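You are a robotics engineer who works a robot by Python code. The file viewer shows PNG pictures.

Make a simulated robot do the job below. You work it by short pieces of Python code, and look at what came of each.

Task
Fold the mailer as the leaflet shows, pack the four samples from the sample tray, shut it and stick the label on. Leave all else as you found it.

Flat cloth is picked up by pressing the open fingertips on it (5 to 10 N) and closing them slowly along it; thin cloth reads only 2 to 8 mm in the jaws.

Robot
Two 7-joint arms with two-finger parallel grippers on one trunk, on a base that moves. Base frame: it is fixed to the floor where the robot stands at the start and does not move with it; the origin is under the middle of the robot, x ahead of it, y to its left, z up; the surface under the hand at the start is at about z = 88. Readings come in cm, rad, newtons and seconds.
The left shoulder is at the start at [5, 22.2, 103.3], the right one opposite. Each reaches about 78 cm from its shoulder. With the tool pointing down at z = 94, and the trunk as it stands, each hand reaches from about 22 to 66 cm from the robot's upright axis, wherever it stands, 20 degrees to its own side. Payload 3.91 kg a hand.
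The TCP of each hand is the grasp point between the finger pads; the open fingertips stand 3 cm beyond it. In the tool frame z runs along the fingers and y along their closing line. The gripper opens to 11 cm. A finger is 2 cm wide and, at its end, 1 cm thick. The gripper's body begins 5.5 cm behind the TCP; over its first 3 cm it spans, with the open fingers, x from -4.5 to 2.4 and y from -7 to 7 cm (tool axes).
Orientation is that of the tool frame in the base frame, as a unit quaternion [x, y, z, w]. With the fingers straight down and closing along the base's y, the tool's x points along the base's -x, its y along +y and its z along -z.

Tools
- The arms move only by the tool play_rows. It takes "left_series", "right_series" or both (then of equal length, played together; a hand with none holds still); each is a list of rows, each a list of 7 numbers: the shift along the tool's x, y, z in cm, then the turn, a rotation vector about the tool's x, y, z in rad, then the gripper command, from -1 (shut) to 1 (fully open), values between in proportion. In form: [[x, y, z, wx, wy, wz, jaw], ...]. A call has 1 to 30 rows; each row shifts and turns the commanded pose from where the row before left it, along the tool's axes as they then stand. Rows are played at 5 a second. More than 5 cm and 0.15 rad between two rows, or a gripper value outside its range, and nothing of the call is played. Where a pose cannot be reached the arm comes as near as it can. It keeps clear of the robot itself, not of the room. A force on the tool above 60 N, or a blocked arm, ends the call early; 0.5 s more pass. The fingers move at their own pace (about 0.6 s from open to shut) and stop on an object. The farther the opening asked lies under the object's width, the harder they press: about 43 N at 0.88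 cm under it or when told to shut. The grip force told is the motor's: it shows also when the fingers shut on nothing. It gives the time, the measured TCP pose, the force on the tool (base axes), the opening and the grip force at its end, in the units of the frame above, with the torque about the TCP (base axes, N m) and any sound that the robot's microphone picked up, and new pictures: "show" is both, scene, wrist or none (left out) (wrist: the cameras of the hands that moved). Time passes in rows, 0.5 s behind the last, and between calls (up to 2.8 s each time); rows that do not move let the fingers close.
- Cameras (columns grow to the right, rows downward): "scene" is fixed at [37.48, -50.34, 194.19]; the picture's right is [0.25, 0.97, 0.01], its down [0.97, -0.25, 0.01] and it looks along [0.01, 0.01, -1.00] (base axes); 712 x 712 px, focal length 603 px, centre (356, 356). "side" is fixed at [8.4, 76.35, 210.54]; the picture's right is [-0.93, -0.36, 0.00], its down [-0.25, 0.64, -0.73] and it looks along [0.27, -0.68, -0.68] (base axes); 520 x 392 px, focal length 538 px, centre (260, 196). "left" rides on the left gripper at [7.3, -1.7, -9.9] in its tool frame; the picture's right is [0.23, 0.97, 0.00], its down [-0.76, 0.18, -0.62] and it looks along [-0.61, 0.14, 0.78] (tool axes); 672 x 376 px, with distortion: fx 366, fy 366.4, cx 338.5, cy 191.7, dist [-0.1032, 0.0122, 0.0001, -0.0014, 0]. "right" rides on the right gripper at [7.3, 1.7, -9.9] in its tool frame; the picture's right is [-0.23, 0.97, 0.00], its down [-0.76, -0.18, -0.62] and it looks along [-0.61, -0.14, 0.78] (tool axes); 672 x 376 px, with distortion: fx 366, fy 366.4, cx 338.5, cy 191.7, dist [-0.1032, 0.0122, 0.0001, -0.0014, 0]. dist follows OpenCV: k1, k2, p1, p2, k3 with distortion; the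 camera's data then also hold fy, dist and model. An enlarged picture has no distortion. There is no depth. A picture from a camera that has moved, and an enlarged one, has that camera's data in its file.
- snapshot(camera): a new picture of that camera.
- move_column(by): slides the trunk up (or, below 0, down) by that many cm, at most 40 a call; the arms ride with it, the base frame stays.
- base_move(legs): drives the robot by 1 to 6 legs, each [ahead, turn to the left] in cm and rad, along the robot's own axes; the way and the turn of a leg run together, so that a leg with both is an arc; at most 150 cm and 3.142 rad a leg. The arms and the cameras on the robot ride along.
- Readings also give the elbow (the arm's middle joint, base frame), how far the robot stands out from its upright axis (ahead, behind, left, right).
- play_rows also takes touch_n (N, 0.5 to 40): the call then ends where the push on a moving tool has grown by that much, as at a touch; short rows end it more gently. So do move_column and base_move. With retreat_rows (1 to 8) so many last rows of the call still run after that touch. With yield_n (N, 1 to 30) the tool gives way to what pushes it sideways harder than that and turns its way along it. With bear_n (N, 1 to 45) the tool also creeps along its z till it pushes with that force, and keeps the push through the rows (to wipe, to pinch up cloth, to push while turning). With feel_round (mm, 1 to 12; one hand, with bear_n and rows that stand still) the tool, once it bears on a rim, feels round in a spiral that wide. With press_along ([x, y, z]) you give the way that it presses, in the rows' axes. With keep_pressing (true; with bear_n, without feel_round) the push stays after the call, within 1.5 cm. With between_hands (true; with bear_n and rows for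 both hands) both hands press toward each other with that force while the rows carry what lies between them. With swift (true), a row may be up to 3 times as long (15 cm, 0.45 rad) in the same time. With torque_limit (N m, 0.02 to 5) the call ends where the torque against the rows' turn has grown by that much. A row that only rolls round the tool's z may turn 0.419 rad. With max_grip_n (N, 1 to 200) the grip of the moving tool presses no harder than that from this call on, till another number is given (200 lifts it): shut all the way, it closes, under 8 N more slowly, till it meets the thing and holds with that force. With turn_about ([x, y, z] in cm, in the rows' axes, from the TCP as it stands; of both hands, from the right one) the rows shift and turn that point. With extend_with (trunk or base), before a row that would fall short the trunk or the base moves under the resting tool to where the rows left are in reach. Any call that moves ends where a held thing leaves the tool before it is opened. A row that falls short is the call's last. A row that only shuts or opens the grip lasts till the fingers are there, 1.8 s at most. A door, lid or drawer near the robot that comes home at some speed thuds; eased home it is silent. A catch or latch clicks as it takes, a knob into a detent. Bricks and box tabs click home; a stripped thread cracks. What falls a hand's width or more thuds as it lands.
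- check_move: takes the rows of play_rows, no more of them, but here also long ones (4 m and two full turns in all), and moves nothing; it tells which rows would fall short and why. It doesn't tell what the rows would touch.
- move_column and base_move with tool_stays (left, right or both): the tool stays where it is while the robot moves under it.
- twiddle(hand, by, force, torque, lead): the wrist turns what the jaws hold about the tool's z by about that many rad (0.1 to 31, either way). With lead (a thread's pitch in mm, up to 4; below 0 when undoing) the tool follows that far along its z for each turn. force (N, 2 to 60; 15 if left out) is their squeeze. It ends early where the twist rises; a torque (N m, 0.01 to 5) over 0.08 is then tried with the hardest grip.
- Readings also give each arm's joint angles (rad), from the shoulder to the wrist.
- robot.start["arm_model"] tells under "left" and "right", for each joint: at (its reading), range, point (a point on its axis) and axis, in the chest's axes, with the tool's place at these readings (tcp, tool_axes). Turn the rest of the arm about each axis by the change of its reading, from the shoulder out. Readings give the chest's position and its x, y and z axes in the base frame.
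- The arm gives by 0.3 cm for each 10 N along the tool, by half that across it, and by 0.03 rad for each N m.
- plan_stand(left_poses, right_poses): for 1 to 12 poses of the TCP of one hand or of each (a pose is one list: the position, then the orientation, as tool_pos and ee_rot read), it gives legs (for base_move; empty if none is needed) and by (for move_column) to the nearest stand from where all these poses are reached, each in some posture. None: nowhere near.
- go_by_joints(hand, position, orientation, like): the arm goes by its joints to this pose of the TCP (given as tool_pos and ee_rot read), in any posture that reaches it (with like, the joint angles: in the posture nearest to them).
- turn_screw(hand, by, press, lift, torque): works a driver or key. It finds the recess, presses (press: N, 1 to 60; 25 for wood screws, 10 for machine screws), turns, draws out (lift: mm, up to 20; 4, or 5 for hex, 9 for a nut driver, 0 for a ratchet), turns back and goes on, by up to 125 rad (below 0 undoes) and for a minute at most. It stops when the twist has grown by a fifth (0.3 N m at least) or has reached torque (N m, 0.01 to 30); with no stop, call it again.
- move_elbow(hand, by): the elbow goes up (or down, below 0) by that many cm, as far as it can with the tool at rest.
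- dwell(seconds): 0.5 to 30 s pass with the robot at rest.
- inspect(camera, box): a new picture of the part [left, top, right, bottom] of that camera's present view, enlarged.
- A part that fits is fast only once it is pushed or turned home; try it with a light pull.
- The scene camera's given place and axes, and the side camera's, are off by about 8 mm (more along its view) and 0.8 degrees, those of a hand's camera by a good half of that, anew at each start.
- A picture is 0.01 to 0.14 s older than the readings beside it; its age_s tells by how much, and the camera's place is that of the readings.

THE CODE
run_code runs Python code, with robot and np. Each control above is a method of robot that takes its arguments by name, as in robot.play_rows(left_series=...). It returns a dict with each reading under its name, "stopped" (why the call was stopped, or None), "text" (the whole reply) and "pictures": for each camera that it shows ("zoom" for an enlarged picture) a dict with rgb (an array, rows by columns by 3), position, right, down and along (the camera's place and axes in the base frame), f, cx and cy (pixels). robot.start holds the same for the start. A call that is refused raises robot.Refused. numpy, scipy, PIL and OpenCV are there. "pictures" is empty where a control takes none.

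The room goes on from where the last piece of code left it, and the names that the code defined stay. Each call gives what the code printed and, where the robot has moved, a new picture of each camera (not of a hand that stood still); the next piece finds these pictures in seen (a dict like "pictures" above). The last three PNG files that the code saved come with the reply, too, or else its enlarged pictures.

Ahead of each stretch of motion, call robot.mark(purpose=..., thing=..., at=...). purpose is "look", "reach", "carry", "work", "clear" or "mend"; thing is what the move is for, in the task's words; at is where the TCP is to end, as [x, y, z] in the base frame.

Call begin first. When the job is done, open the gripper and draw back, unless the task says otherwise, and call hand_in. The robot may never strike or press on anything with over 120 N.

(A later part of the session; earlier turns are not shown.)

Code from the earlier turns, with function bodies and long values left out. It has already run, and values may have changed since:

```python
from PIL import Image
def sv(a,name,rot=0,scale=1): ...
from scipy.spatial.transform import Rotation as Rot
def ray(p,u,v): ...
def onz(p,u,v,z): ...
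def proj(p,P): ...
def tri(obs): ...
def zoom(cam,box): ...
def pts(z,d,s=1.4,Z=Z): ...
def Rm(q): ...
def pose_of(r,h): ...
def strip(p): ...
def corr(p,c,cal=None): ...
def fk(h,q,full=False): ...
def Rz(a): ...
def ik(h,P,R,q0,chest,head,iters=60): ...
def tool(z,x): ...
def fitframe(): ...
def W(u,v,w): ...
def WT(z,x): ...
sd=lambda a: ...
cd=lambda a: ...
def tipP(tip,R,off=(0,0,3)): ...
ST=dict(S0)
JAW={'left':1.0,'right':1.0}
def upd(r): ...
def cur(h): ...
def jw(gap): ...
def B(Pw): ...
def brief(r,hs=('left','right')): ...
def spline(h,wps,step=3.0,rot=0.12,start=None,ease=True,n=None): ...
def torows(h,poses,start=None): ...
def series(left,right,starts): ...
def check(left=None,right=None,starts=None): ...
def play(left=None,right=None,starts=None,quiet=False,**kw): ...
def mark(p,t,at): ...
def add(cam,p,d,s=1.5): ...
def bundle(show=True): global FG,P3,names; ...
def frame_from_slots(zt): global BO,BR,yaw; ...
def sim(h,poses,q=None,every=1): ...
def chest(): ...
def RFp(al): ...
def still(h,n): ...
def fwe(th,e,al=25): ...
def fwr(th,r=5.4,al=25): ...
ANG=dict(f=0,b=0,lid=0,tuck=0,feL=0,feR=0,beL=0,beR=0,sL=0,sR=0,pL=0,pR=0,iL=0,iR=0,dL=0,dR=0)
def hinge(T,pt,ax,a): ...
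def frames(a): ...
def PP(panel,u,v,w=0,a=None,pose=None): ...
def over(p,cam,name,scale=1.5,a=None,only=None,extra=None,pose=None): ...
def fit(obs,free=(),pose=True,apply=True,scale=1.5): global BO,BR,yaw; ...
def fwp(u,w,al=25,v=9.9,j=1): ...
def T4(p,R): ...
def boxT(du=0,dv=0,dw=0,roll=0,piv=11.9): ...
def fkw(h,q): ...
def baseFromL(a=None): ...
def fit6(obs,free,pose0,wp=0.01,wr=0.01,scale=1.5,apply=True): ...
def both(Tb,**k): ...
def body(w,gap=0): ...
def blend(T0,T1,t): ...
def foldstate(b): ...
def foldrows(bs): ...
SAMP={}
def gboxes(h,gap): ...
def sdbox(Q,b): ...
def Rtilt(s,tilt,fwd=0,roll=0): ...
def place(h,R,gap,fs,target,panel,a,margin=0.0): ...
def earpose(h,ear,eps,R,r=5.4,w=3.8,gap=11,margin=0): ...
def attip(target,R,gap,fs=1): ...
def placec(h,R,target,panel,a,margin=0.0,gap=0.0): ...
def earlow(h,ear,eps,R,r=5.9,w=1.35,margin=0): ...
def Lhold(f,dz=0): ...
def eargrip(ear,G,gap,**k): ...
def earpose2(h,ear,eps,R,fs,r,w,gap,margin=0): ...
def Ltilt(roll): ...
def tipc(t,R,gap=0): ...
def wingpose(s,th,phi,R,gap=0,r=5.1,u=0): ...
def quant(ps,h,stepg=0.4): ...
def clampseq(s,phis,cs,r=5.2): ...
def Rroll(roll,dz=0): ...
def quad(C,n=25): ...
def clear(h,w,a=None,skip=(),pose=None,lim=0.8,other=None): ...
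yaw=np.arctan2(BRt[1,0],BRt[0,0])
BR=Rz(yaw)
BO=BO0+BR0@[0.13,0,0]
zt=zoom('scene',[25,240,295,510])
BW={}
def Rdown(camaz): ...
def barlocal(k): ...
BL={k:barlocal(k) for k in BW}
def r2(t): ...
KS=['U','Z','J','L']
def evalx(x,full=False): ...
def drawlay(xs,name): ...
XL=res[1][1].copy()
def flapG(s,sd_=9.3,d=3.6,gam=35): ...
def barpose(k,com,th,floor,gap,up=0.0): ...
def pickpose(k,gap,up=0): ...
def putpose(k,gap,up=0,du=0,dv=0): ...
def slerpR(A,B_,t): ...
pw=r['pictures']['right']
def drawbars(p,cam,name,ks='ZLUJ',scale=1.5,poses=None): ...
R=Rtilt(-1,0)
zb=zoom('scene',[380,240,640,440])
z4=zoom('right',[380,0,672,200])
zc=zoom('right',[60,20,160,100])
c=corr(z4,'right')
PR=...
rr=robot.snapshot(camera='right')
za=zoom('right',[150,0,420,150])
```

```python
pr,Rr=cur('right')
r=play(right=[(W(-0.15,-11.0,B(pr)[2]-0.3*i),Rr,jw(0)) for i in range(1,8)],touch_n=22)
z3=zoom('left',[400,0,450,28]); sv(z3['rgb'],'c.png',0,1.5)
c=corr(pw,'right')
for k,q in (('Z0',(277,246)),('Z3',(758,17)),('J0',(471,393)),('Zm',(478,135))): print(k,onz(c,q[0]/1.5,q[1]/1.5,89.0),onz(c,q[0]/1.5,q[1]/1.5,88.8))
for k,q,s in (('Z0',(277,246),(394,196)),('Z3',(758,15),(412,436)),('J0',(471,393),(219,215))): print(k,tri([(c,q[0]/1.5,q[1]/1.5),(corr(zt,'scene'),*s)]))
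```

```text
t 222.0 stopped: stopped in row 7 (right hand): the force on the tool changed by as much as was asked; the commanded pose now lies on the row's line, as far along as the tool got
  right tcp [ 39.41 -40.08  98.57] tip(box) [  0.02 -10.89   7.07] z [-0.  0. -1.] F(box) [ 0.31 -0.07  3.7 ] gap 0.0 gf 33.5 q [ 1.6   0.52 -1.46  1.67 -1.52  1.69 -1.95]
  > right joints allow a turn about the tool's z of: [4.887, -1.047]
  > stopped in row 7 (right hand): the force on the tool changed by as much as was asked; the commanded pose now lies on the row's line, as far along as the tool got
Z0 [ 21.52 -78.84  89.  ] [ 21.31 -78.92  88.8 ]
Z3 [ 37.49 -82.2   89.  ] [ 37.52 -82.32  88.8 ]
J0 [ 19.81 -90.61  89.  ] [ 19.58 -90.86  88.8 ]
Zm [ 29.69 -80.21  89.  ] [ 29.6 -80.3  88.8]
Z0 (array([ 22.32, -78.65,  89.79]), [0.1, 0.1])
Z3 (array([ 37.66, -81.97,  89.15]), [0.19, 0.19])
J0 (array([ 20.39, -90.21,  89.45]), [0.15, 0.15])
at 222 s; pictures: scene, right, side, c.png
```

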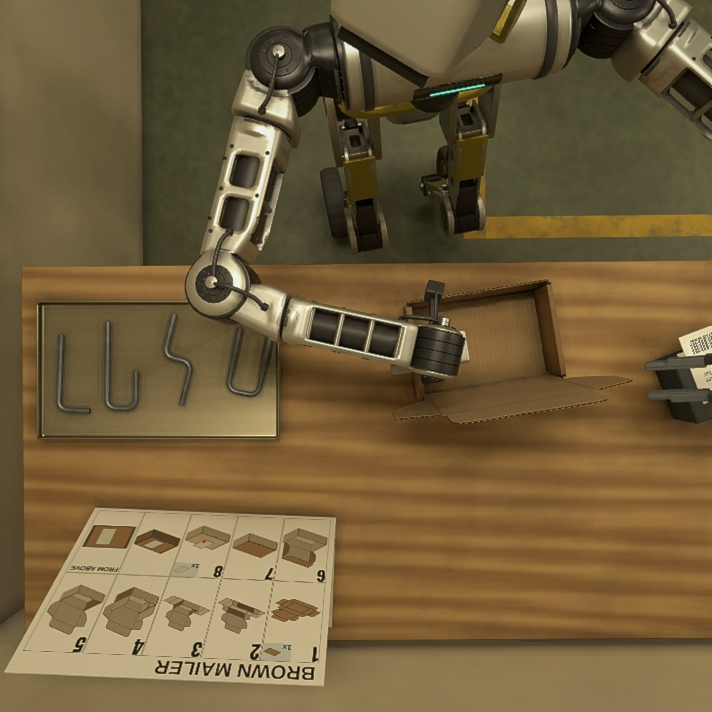

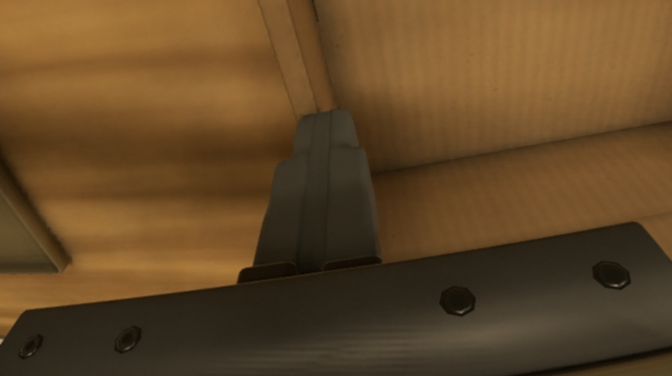

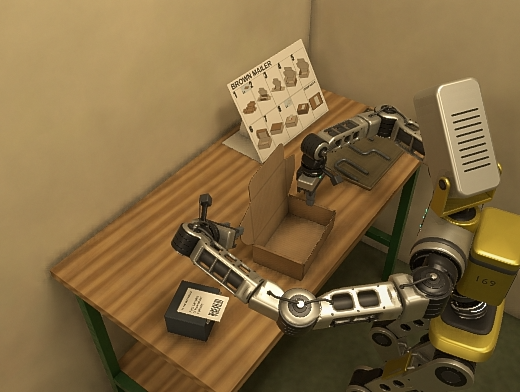

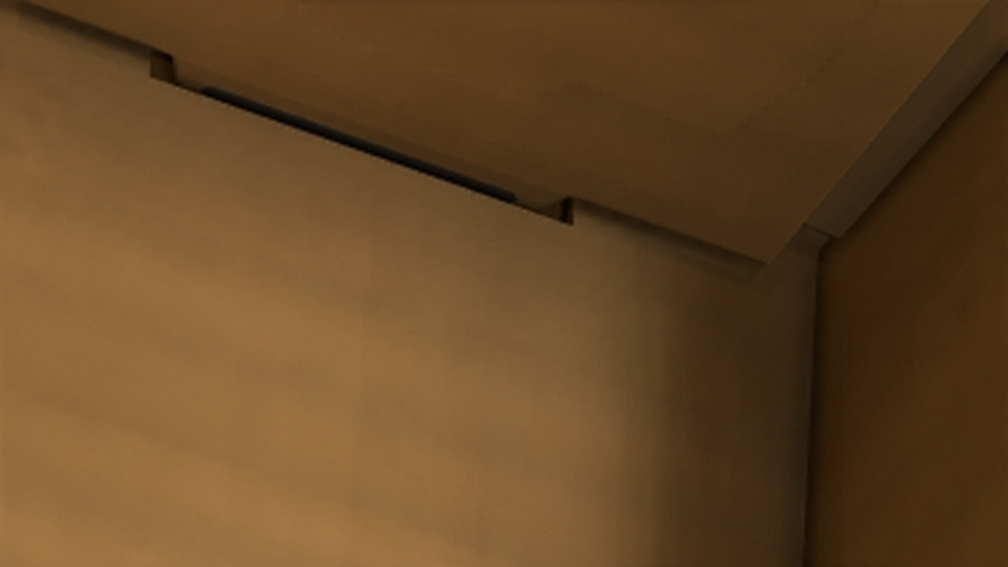

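```python
for k in BL: BL[k]['com']=BL[k]['com']+np.array([-0.25,0.05])
mark('reach','Z-shaped sample in the tray',pickpose('Z',3)[0])
pr,Rr=cur('right'); pz=pickpose('Z',2.8,1.6)
PR=spline('right',[(W(-0.2,-12.5,11.6),Rr,jw(0.4)),(W(-1.5,-24,13),slerpR(Rr,pz[1],0.3),jw(2)),(pz[0]+np.array([0.5,4.5,4.5]),slerpR(Rr,pz[1],0.9),jw(2.8)),pz],step=4,rot=0.13)
PR=quant(PR,'right'); r=play(right=PR); g=JAW['right']
r=play(right=[(pickpose('Z',2.8,u)[0],pz[1],g) for u in (1.2,0.8,0.5,0.2,-0.1,-0.4)],touch_n=3,show='wrist')
print(pickpose('Z',3)[0])
drawbars(r['pictures']['right'],'right','a.png')
```

```text
t 226.8 stopped: None
  right tcp [ 29.67 -80.1   92.83] tip(box) [ -5.73 -52.21   1.38] z [-0.07 -0.16 -0.98] F(box) [-0.83  0.22 -0.1 ] gap 2.48 gf 0.0 q [ 1.5   1.43 -1.53  1.64 -1.73  1.65 -0.95]
  > right joints allow a turn about the tool's z of: [3.84, -1.92]
t 228.7 stopped: stopped in row 6 (right hand): the force on the tool changed by as much as was asked; the commanded pose now lies on the row's line, as far along as the tool got
  right tcp [ 29.93 -79.98  91.55] tip(box) [ -5.45 -52.04   0.09] z [-0.06 -0.16 -0.99] F(box) [ 0.02 -0.2   0.6 ] gap 2.48 gf 0.3 q [ 1.47  1.42 -1.54  1.64 -1.73  1.6  -0.95]
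  > right joints allow a turn about the tool's z of: [3.84, -1.92]
  > stopped in row 6 (right hand): the force on the tool changed by as much as was asked; the commanded pose now lies on the row's line, as far along as the tool got
[ 29.95 -79.98  91.51]
at 229 s; pictures: scene, right, side, a.png
```

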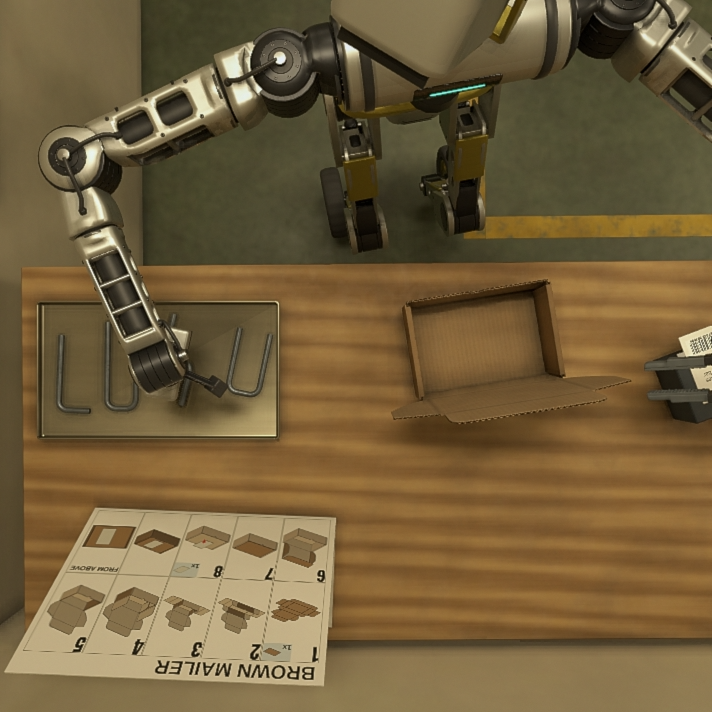

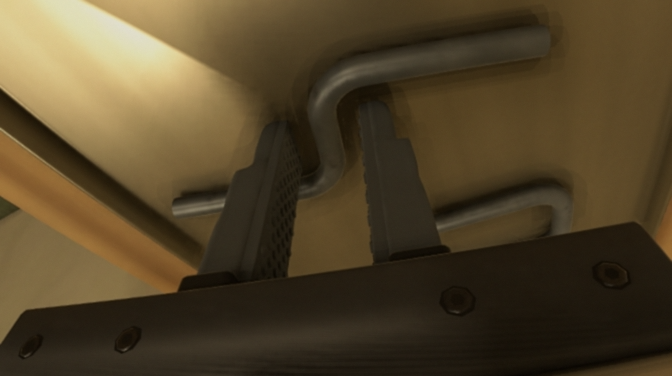

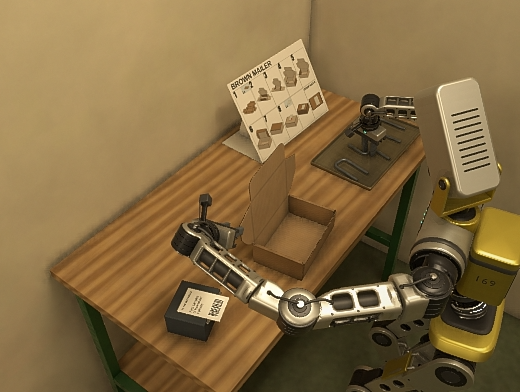

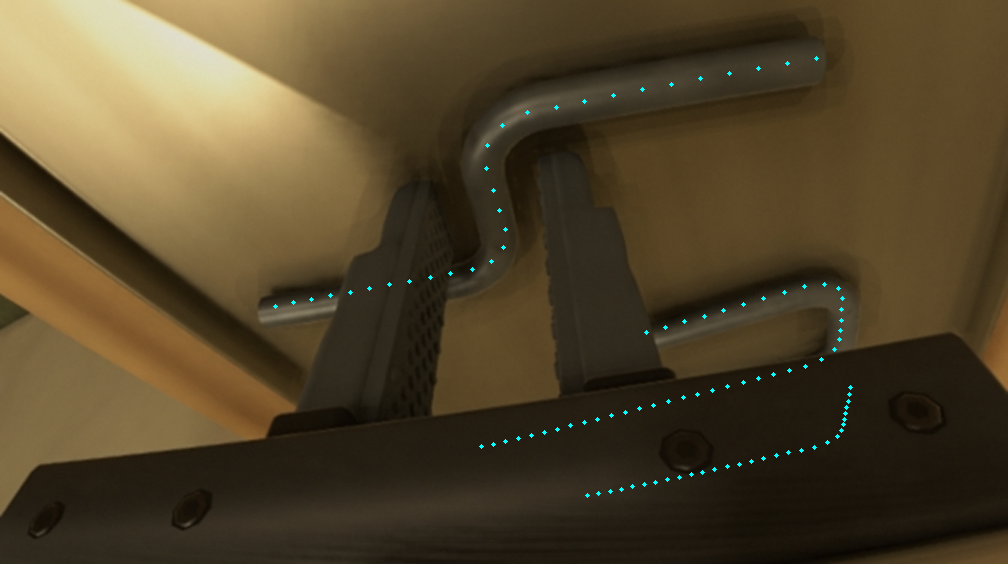

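```python
ZT=88.6
zb=zoom('scene',[380,240,640,440]); sv(zb['rgb'],'b.png',0,1.5)
def held(k):
    p,R_=cur('right'); P=BL[k]['pts']@r2(BL[k]['th']).T+BL[k]['com']; return (np.c_[P,np.full(len(P),ZT+0.5)]-p)@R_
def barclear(H,w):
    P=w[0]+H@w[1].T; Q=(P-BO)@BR; F=frames(ANG); d=min((np.sqrt((((SAMP[k]@F[k].T)[:,None,:3]-Q[None])**2).sum(-1).min()),k) for k in SAMP if k!='base')
    return round(float(d[0]-0.6),2),d[1]
def carrypath(k,Rmid=None):
    p,R_=cur('right'); t=putpose(k,0,1.5); t=(t[0],t[1],-1); bt=B(t[0]); Rm=Rmid or (lambda f:slerpR(R_,t[1],f))
    far=np.linalg.norm(p[:2]-W(0,-12,0)[:2])
    wp=[(p+np.array([0,0.2,3.5]),R_,-1),(p*0.7+0.3*W(-2,-27,0)+np.array([0,0,9.5]),Rm(0.35),-1),(W(min(bt[0],1)-1.5,-22,13.5),Rm(0.95),-1),(W(bt[0]-1.0,bt[1]-2.5,12.6),t[1],-1),(W(bt[0]-0.3,bt[1],9),t[1],-1),t]
    return spline('right',wp,step=4,rot=0.13)
def chk(PR,H):
    for i,w in enumerate(PR):
        c_=clear('right',(w[0],w[1],jw(1.0)),lim=0.7,skip=('base',),other=(*cur('left'),JAW['left'])); b_=barclear(H,w)
        if c_ or b_[0]<1.2: print(i,B(w[0]),c_,b_)
HZ=held('Z'); PR=carrypath('Z'); chk(PR,HZ); print(len(PR))
pr,Rr=cur('right'); r=play(right=[(pr+np.array([0,0,0.04]),Rr,-1)]*2)
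```

```text
25 [ 3.3   1.69 10.24] [] (1.14, 'iL')
26 [3.55 2.02 8.14] [] (0.74, 'iL')
27 [3.71 2.03 6.24] [('lid', 'bump', 0.58)] (0.73, 'iL')
28 [3.76 2.01 4.51] [('lid', 'bump', 0.38)] (0.76, 'iL')
29
t 229.4 stopped: None
  right tcp [ 29.92 -79.98  91.55] tip(box) [ -5.46 -52.05   0.09] z [-0.06 -0.16 -0.99] F(box) [-0.09  0.9   0.7 ] gap 0.89 gf 42.9 q [ 1.47  1.42 -1.54  1.64 -1.73  1.6  -0.95]
  > right joints allow a turn about the tool's z of: [3.84, -1.92]
at 229 s; pictures: scene, right, side, b.png
```

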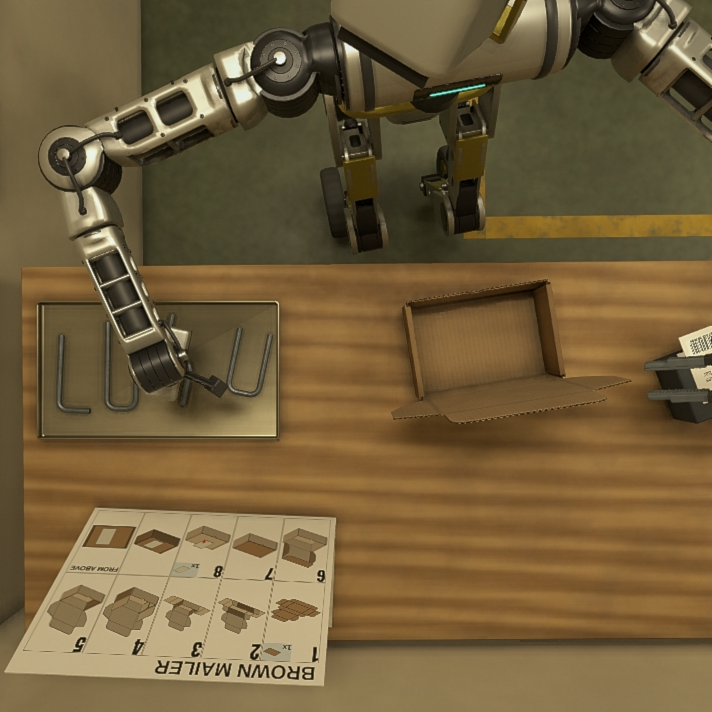

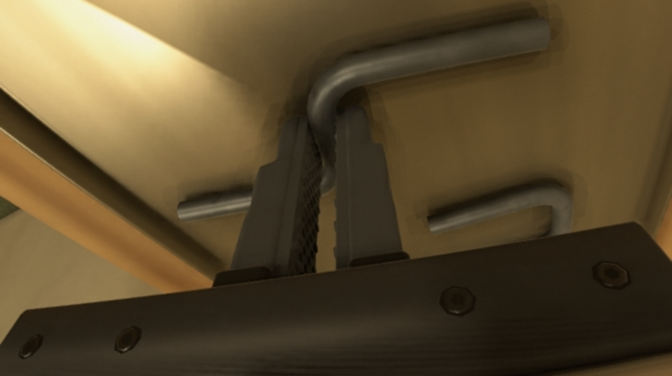

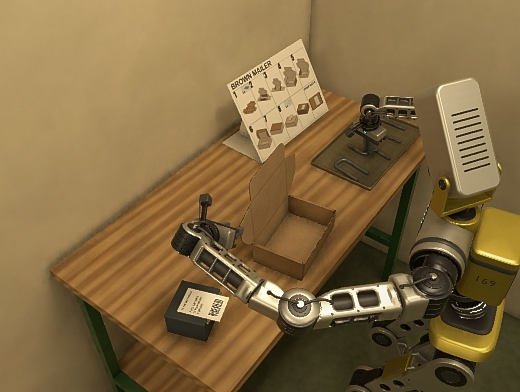

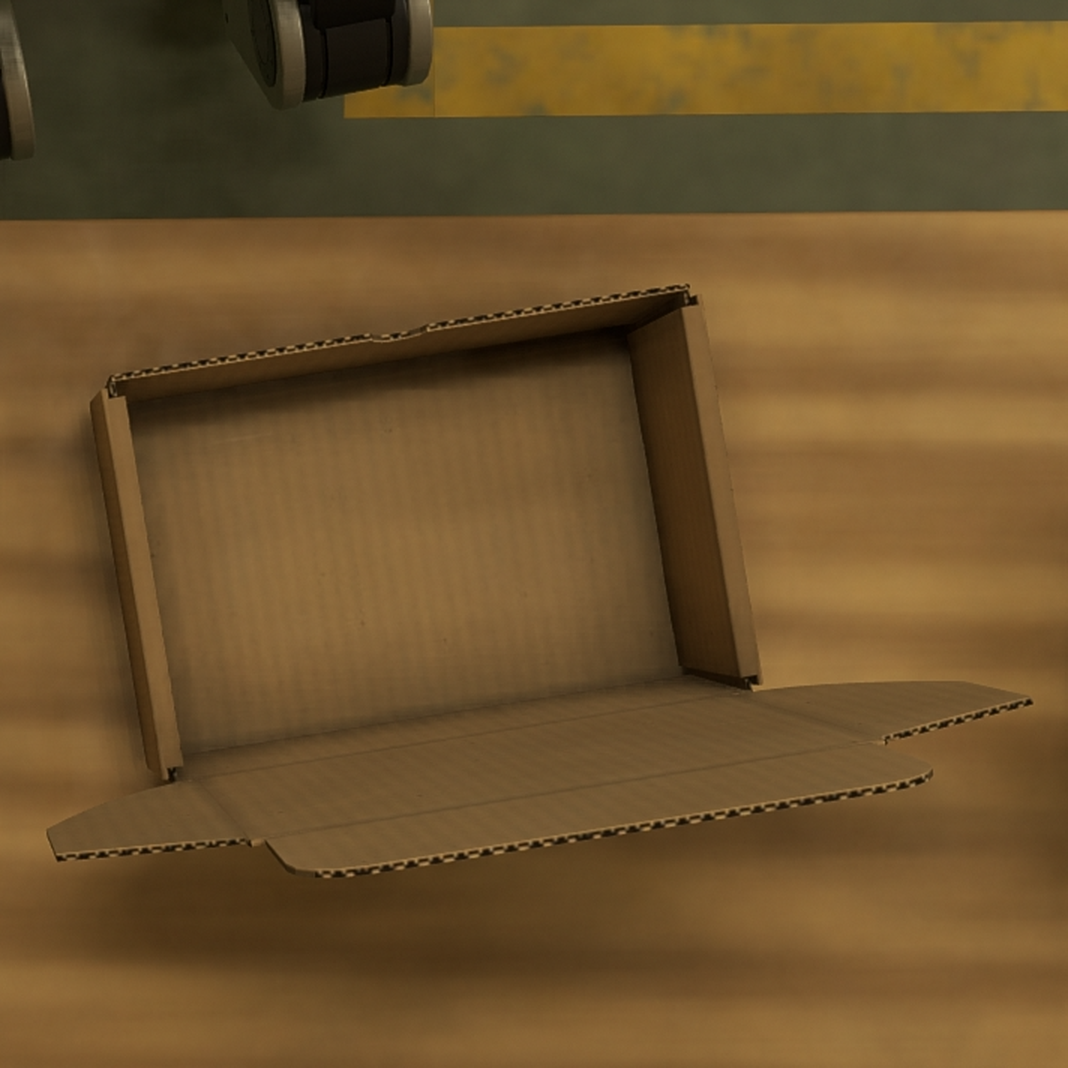

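```python
BO=BO+BR@np.array([0.02,-0.12,0])
PR=carrypath('Z'); mark('carry','Z-shaped sample into the mailer',putpose('Z',1)[0])
r=play(right=PR,show='wrist')
def lay(k): i=KS.index(k); return (W(XL[3*i],XL[3*i+1],0)[:2],XL[3*i+2]+yaw,89.0)
def heldposes(k,H):
    p,R_=cur('right'); P=p+H@R_.T; A=BL[k]['pts']; a=A-A.mean(0); b=P[:,:2]-P[:,:2].mean(0)
    th=np.arctan2((a[:,0]*b[:,1]-a[:,1]*b[:,0]).sum(),(a*b).sum()); return (P[:,:2].mean(0)-r2(th)@A.mean(0),th,P[:,2].mean())
drawbars(r['pictures']['right'],'right','a.png',ks='Z',poses={'Z':heldposes('Z',HZ)})
```

```text
t 235.8 stopped: None
  right tcp [ 44.18 -27.45  93.01] tip(box) [3.98 2.19 1.56] z [ 0.18 -0.03 -0.98] F(box) [-0.52  0.15 -0.6 ] gap 0.89 gf 43.0 q [ 1.53  0.1  -1.55  1.36 -1.79  1.55 -1.68]
  > right joints allow a turn about the tool's z of: [4.887, -1.222]
at 236 s; pictures: scene, right, side, a.png
```

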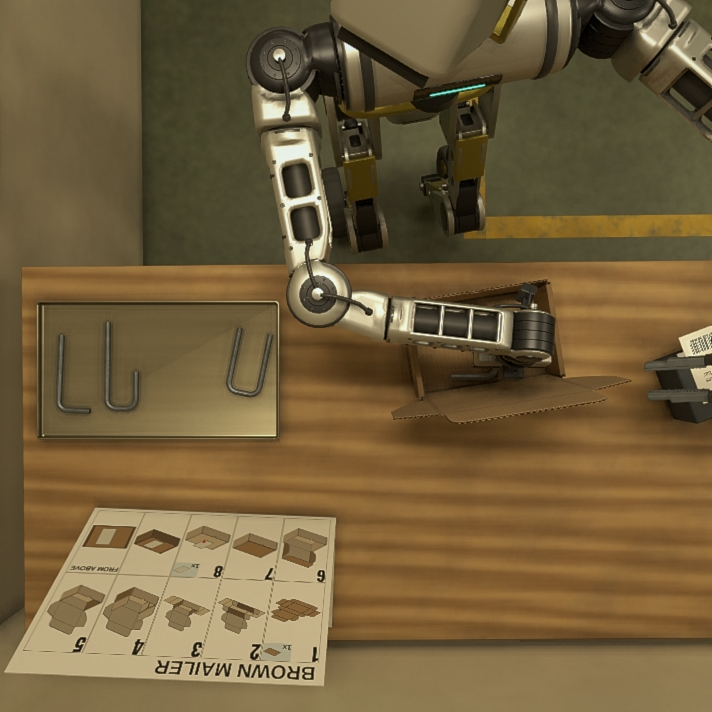

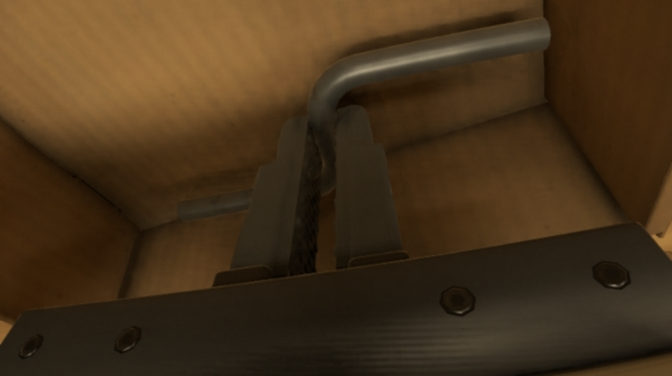

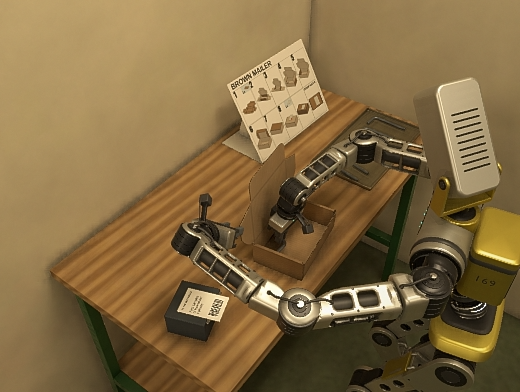

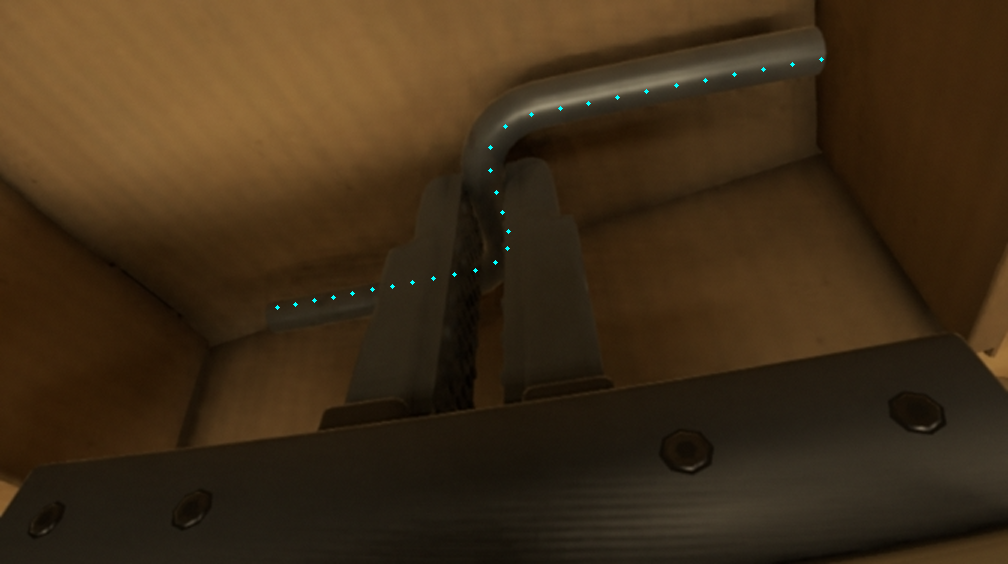

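```python
def setdown(k,gap=1.9,dz=0.0,du=0,dv=0):
    t=putpose(k,0,dz,du,dv); p,R_=cur('right')
    seq=[(p*(1-f)+t[0]*f,t[1],-1) for f in (0.45,0.8,1.0,1.0)]+[(t[0],t[1],jw(gap))]*2
    return play(right=seq)
def Rzw(R_,deg): return Rz(np.radians(deg))@R_
r=setdown('Z',dz=0.0,du=-0.1)
pr,Rr=cur('right'); pl_=pickpose('L',2.8,1.6); Rm=Rdown(75); b0=B(pr)
PR=spline('right',[(W(b0[0]-0.5,b0[1],6.5),Rr,jw(1.9)),(W(1,-2,12),slerpR(Rr,Rm,0.15),jw(1.9)),(W(-2,-28,13),Rm,jw(2.8)),(pl_[0]+np.array([2,7,5.5]),slerpR(Rm,pl_[1],0.85),jw(2.8)),pl_],step=4.2,rot=0.135)
for i,w in enumerate(PR):
    c_=clear('right',w,lim=0.9,skip=('base',))
    if c_: print(i,B(w[0]),c_)
sim('right',PR,every=8); print(len(PR))
check(right=PR+[pickpose('L',2.8,-0.3)])
```

```text
t 237.0 stopped: None
  right tcp [ 44.26 -27.85  91.58] tip(box) [4.06 1.79 0.12] z [ 0.16 -0.03 -0.99] F(box) [0.37 0.34 0.2 ] gap 1.89 gf 0.0 q [ 1.51  0.09 -1.57  1.35 -1.8   1.53 -1.69]
  > right joints allow a turn about the tool's z of: [5.061, -1.222]
Traceback (most recent call last):
  File "code109", line 8, in <module>
    PR=spline('right',[(W(b0[0]-0.5,b0[1],6.5),Rr,jw(1.9)),(W(1,-2,12),slerpR(Rr,Rm,0.15),jw(1.9)),(W(-2,-28,13),Rm,jw(2.8)),(pl_[0]+np.array([2,7,5.5]),slerpR(Rm,pl_[1],0.85),jw(2.8)),pl_],step=4.2,rot=0.135)
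  File "code10", line 23, in spline
    p0,R0=start or cur(h)
                   ~~~^^^
  File "code10", line 9, in cur
    def cur(h): return pose_of(ST,h)
                       ~~~~~~~^^^^^^
  File "code8", line 5, in pose_of
    def pose_of(r,h): return (np.array(r[h+'_tool_pos'],float),Rm(r[h+'_ee_rot']))
                                                               ~~^^^^^^^^^^^^^^^^
TypeError: 'numpy.ndarray' object is not callable
at 237 s; pictures: scene, right, side
```

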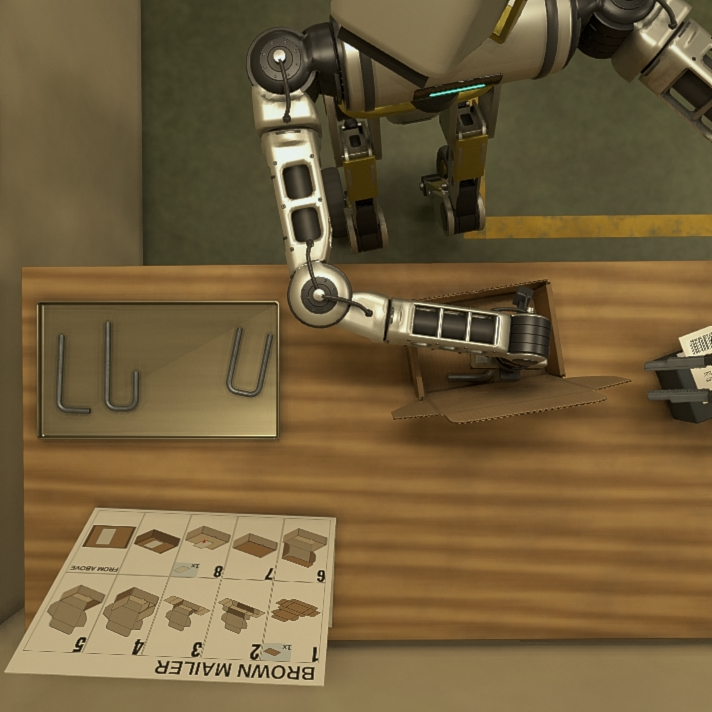

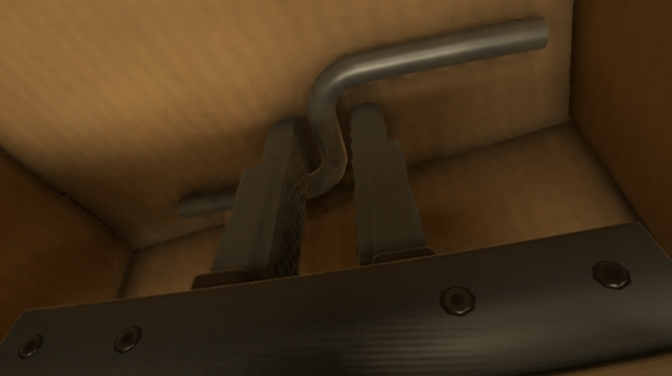

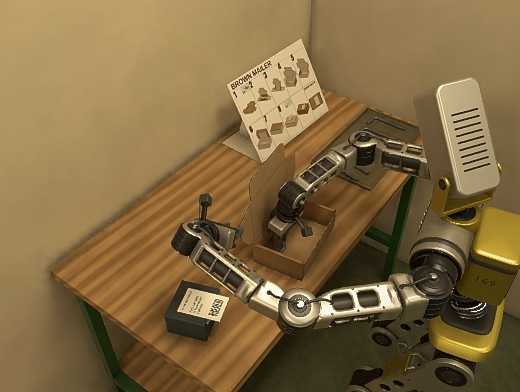

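```python
def Rm(q): return Rot.from_quat(q).as_matrix()
pr,Rr=cur('right'); pl_=pickpose('L',2.8,1.6); Rmid=Rdown(75); b0=B(pr)
PR=spline('right',[(W(b0[0]-0.5,b0[1],6.5),Rr,jw(1.9)),(W(1,-2,12),slerpR(Rr,Rmid,0.15),jw(1.9)),(W(-2,-28,13),Rmid,jw(2.8)),(pl_[0]+np.array([2,7,5.5]),slerpR(Rmid,pl_[1],0.85),jw(2.8)),pl_],step=4.2,rot=0.135)
for i,w in enumerate(PR):
    c_=clear('right',w,lim=0.9,skip=('base',))
    if c_: print(i,B(w[0]),c_)
sim('right',PR,every=8); print(len(PR))
check(right=PR+[pickpose('L',2.8,-0.3)])
```

```text
0 [3.36 1.91 4.86] [('lid', 'bump', 0.77)]
0 0.0 [ 1.54  0.1  -1.55  1.35 -1.78  1.56 -1.69] elbow [ -9.84 -24.53  23.42]
8 0.0 [ 1.63  0.46 -1.41  1.71 -1.6   1.77 -1.05] elbow [-11.85 -35.08  26.29]
16 0.0 [ 1.59  1.05 -1.34  1.85 -1.49  1.8  -0.52] elbow [-22.45 -48.79  25.22]
24 0.0 [ 1.54  1.55 -1.35  1.54 -1.57  1.68 -0.38] elbow [-36.2  -54.05  24.8 ]
32 0.0 [ 1.43  1.48 -1.44  0.87 -1.52  1.42 -0.41] elbow [-34.36 -53.78  24.04]
33
34 rows; every row is in reach
at 237 s; pictures: scene, side
```

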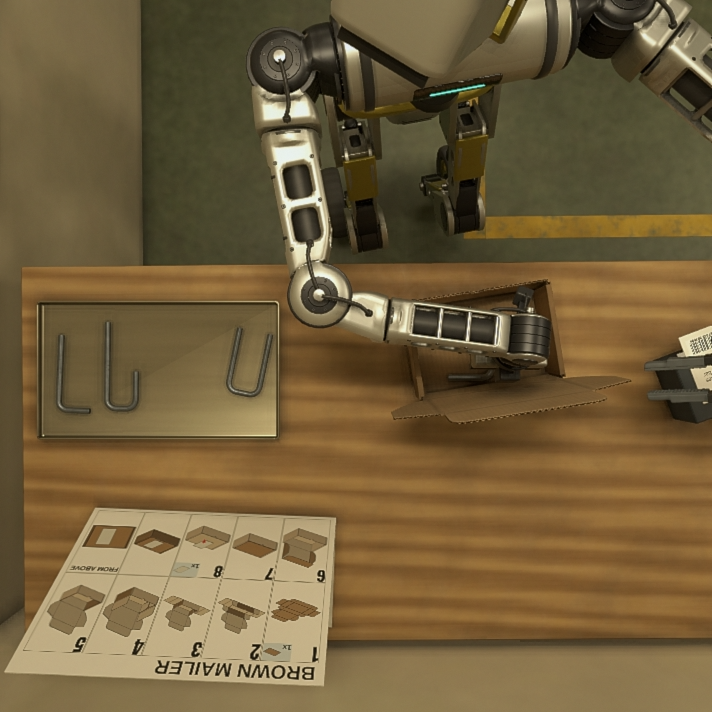

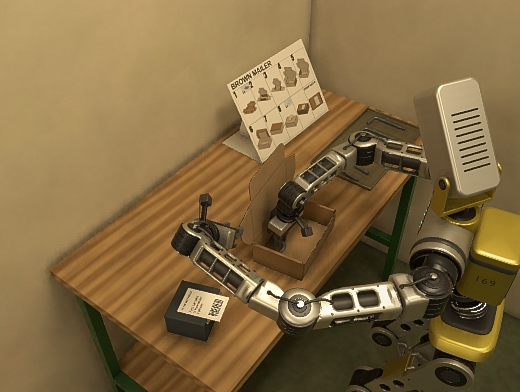

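```python
mark('reach','L-shaped sample in the tray',pickpose('L',3)[0])
PR=spline('right',[(W(b0[0]-0.5,b0[1],6.5),Rr,jw(1.9)),(W(1,-2,12),slerpR(Rr,Rmid,0.15),jw(1.9)),(W(-2,-28,13),Rmid,jw(2.4)),(pl_[0]+np.array([2,7,5.5]),slerpR(Rmid,pl_[1],0.85),jw(2.4)),(pl_[0],pl_[1],jw(2.4))],step=4.2,rot=0.135,n=30)
PR=[(p,R_,jw(1.9 if i<12 else 2.4)) for i,(p,R_,j) in enumerate(PR)]
r=play(right=PR,show='wrist')
drawbars(r['pictures']['right'],'right','a.png',ks='LJ')
zb=zoom('scene',[380,240,640,440]); drawbars(zb,'scene','b.png',poses={k:lay(k) for k in 'ZLUJ'})
```

```text
t 243.8 stopped: None
  right tcp [  24.04 -100.23   93.12] tip(box) [ -8.63 -72.28   1.65] z [ 0.14 -0.03 -0.99] F(box) [-0.23  1.28 -0.1 ] gap 2.38 gf 0.1 q [ 1.31  1.48 -1.31  0.86 -1.54  1.43 -0.41]
  > right joints allow a turn about the tool's z of: [3.316, -2.443]
at 244 s; pictures: scene, right, side, a.png, b.png
```

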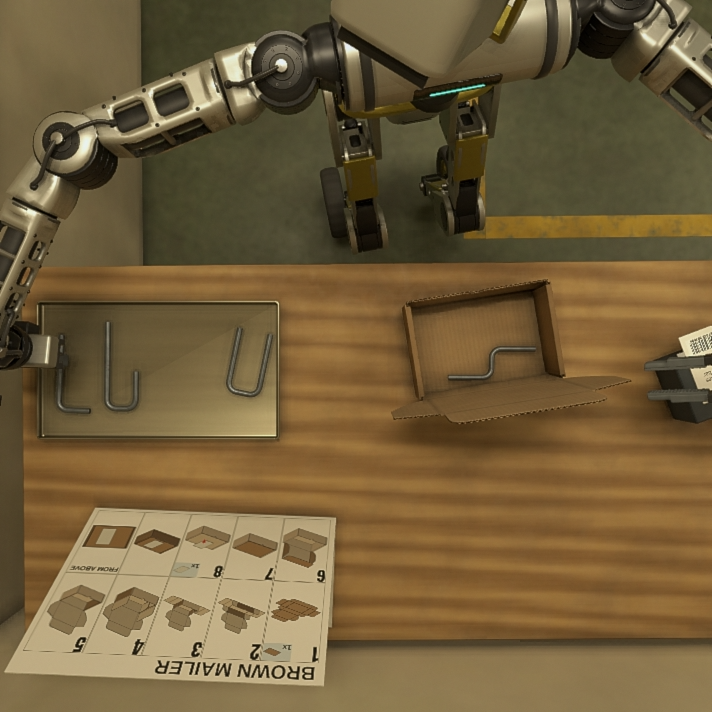

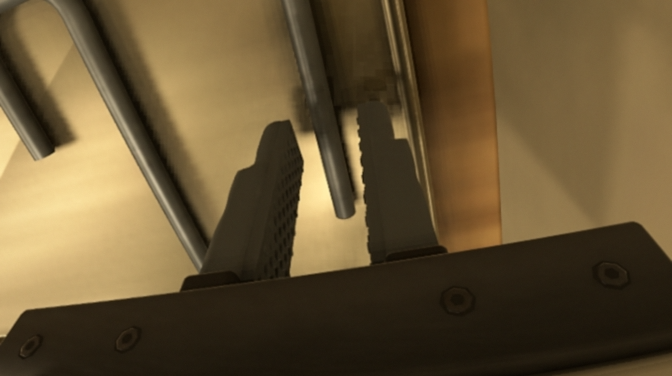

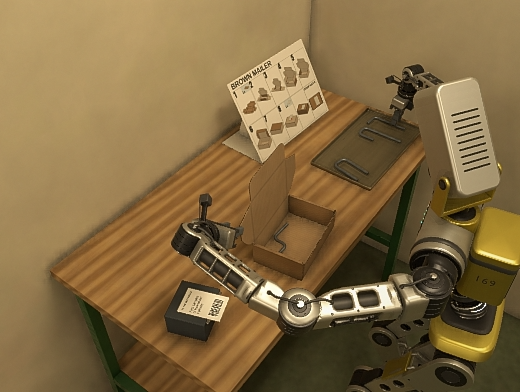

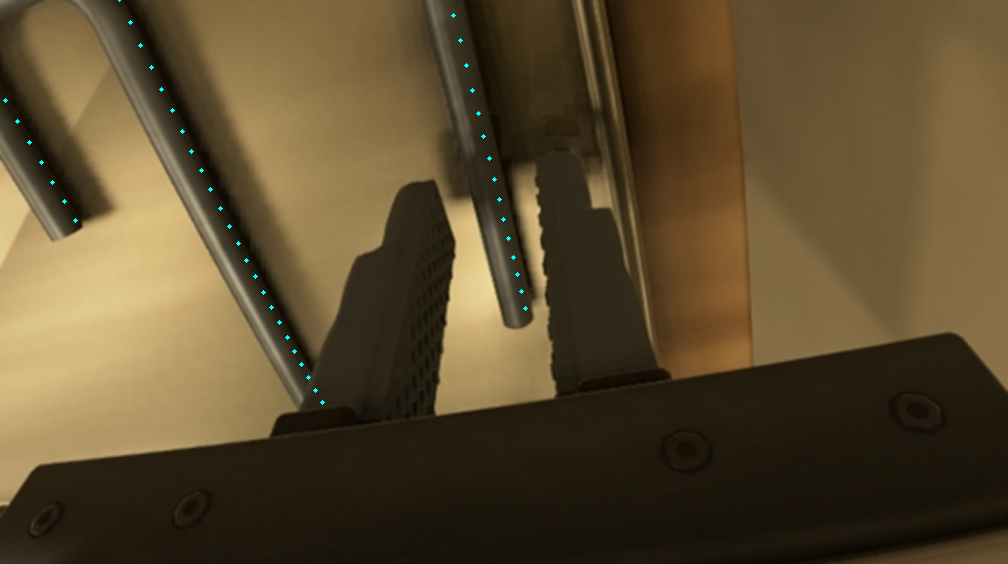

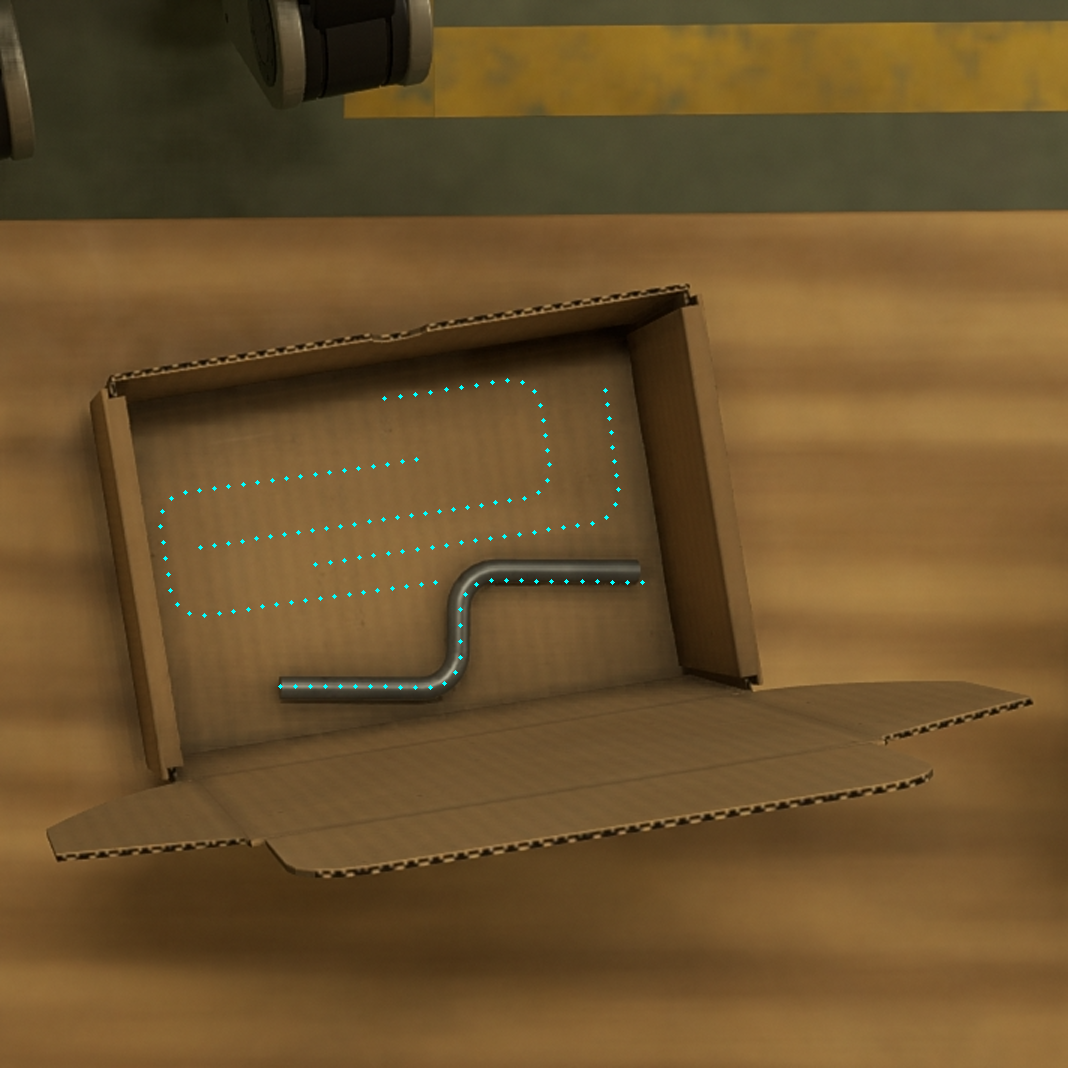

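```python
sh=np.array([0.25,-0.05])
drawbars(zt,'scene','a.png',scale=2,poses={k:(BL[k]['com']+sh,BL[k]['th'],89.0) for k in 'ZLUJ'})
im=Image.open('a.png').crop((100,340,1380,980)); im.save('a.png')
c=corr(r['pictures']['right'],'right')
for k,q in (('L0',(516,322)),('Lm',(442,10)),('Jend',(65,234)),('Jlong',(100,20)),('Jl2',(305,395))): print(k,onz(c,q[0]/1.5,q[1]/1.5,89.1))
print(BW['L'][0]-np.r_[sh,0],BW['J'][3]-np.r_[sh,0])
```

```text
L0 [ 19.94 -98.43  89.1 ]
Lm [  28.83 -101.28   89.1 ]
Jend [ 29.72 -87.2   89.1 ]
Jlong [ 33.41 -93.39  89.1 ]
Jl2 [ 20.72 -90.11  89.1 ]
[ 20.28 -98.95  89.  ] [ 29.87 -87.98  89.  ]
at 244 s; pictures: a.png
```

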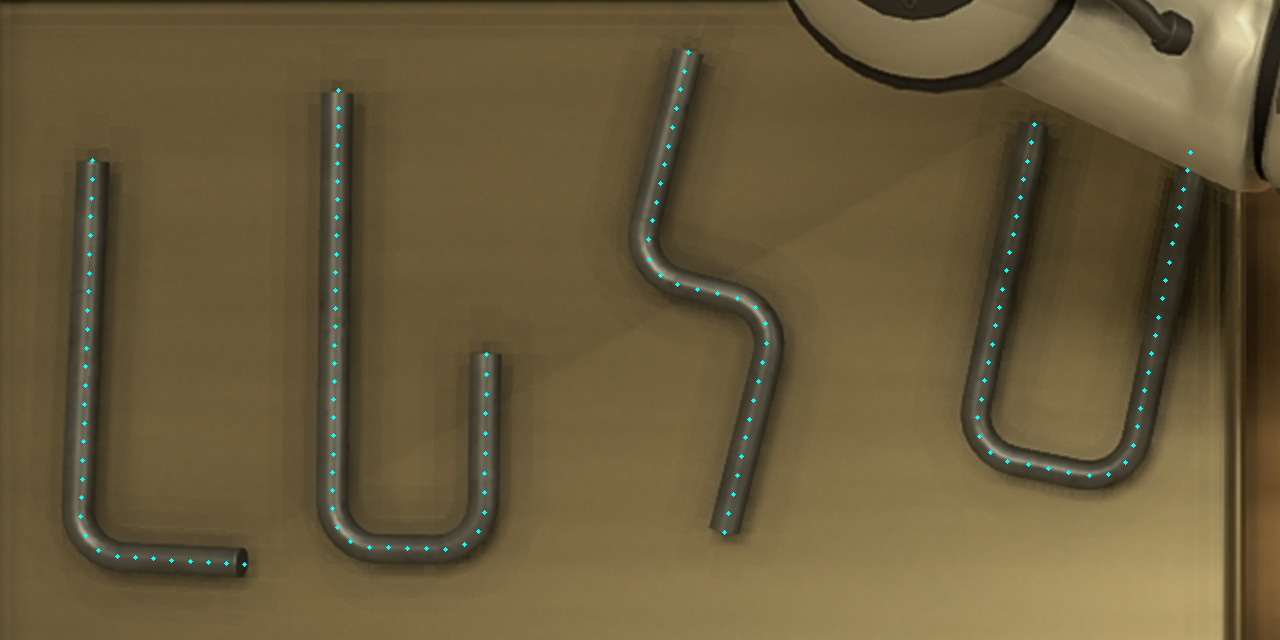

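```python
BL['L']['com']=BL['L']['com']+np.array([-0.25,0.42])
XL[9]-=0.2; XL[6]-=0.2; XL[0]-=0.15
def pick(k):
    g=JAW['right']; Rk=pickpose(k,2)[1]
    r=play(right=[(pickpose(k,2,u)[0],Rk,g) for u in (1.1,0.7,0.4,0.1,-0.2,-0.5)],touch_n=3)
    p,R_=cur('right'); print('planned',pickpose(k,2)[0])
    return play(right=[(p+np.array([0,0,0.04]),R_,-1)]*2)
r=pick('L'); HL=held('L')
PR=carrypath('L'); chk(PR,HL); print(len(PR)); sim('right',PR,every=10);
```

```text
t 245.7 stopped: stopped in row 6 (right hand): the force on the tool changed by as much as was asked; the commanded pose now lies on the row's line, as far along as the tool got
  right tcp [ 23.92 -99.45  91.47] tip(box) [ -8.83 -71.52   0.  ] z [ 0.14 -0.03 -0.99] F(box) [-0.89  0.81  0.7 ] gap 2.38 gf 0.0 q [ 1.26  1.5  -1.33  0.91 -1.49  1.37 -0.39]
  > right joints allow a turn about the tool's z of: [3.316, -2.618]
  > stopped in row 6 (right hand): the force on the tool changed by as much as was asked; the commanded pose now lies on the row's line, as far along as the tool got
planned [ 23.81 -99.67  91.59]
t 246.4 stopped: None
  right tcp [ 23.92 -99.47  91.47] tip(box) [ -8.82 -71.55   0.  ] z [ 0.14 -0.03 -0.99] F(box) [ 0.46  0.45 -0.7 ] gap 0.85 gf 43.0 q [ 1.26  1.51 -1.33  0.92 -1.49  1.37 -0.39]
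  > right joints allow a turn about the tool's z of: [3.316, -2.618]
26 [-0.03  0.32  8.18] [] (1.07, 'iL')
27 [0.13 0.33 6.26] [] (1.06, 'iL')
28 [0.18 0.31 4.49] [] (1.08, 'iL')
29
0 0.0 [ 1.3   1.52 -1.3   0.94 -1.53  1.43 -0.37] elbow [-35.32 -53.94  23.99]
10 0.0 [ 1.42  1.54 -1.2   1.64 -1.49  1.67 -0.52] elbow [-35.96 -54.03  24.73]
20 0.0 [ 1.52  0.64 -1.25  1.77 -1.5   1.73 -0.34] elbow [-14.18 -39.95  23.84]
28 0.0 [ 1.42  0.25 -1.41  1.5  -1.69  1.55 -0.3 ] elbow [-10.46 -29.01  20.34]
at 246 s; pictures: scene, right, side
```

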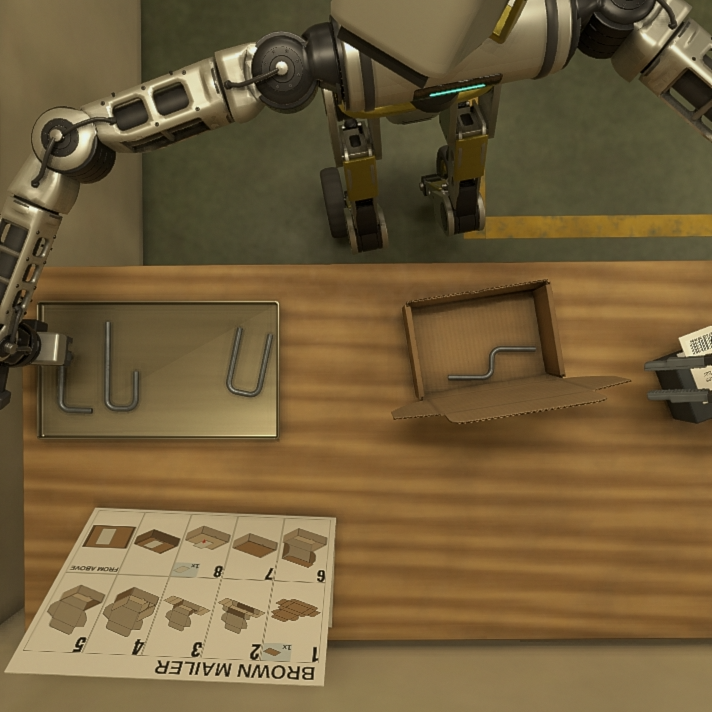

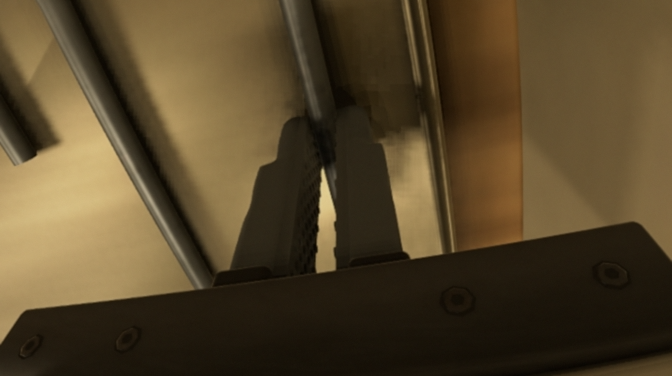

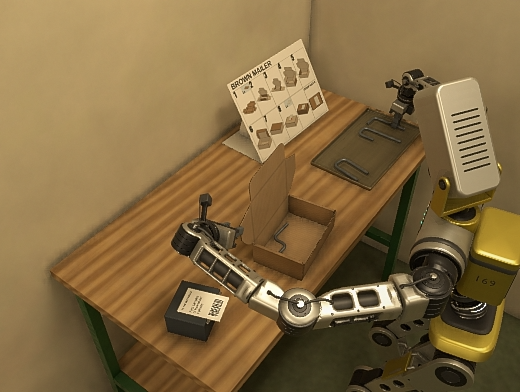

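```python
mark('carry','L-shaped sample into the mailer',putpose('L',1)[0])
r=play(right=PR,show='wrist')
drawbars(r['pictures']['right'],'right','a.png',ks='L',poses={'L':heldposes('L',HL)})
zb=zoom('scene',[380,240,640,440]); drawbars(zb,'scene','b.png',ks='L',poses={'L':(*lay('L')[:2],90.5)})
print(B(cur('right')[0]),B(putpose('L',0,1.5)[0]))
z3=zoom('left',[290,0,520,190]); drawbars(z3,'left','c.png',ks='L',poses={'L':(*lay('L')[:2],90.5)})
```

```text
t 252.6 stopped: None
  right tcp [ 40.38 -29.25  93.38] tip(box) [-0.15  0.52  1.91] z [-0.    0.14 -0.99] F(box) [ 0.31 -1.07 -1.3 ] gap 0.85 gf 43.2 q [ 1.41  0.25 -1.39  1.52 -1.69  1.56 -0.29]
  > right joints allow a turn about the tool's z of: [3.316, -2.618]
[-0.15  0.09  4.88] [0.18 0.31 4.49]
at 253 s; pictures: scene, right, side, a.png, b.png, c.png
```

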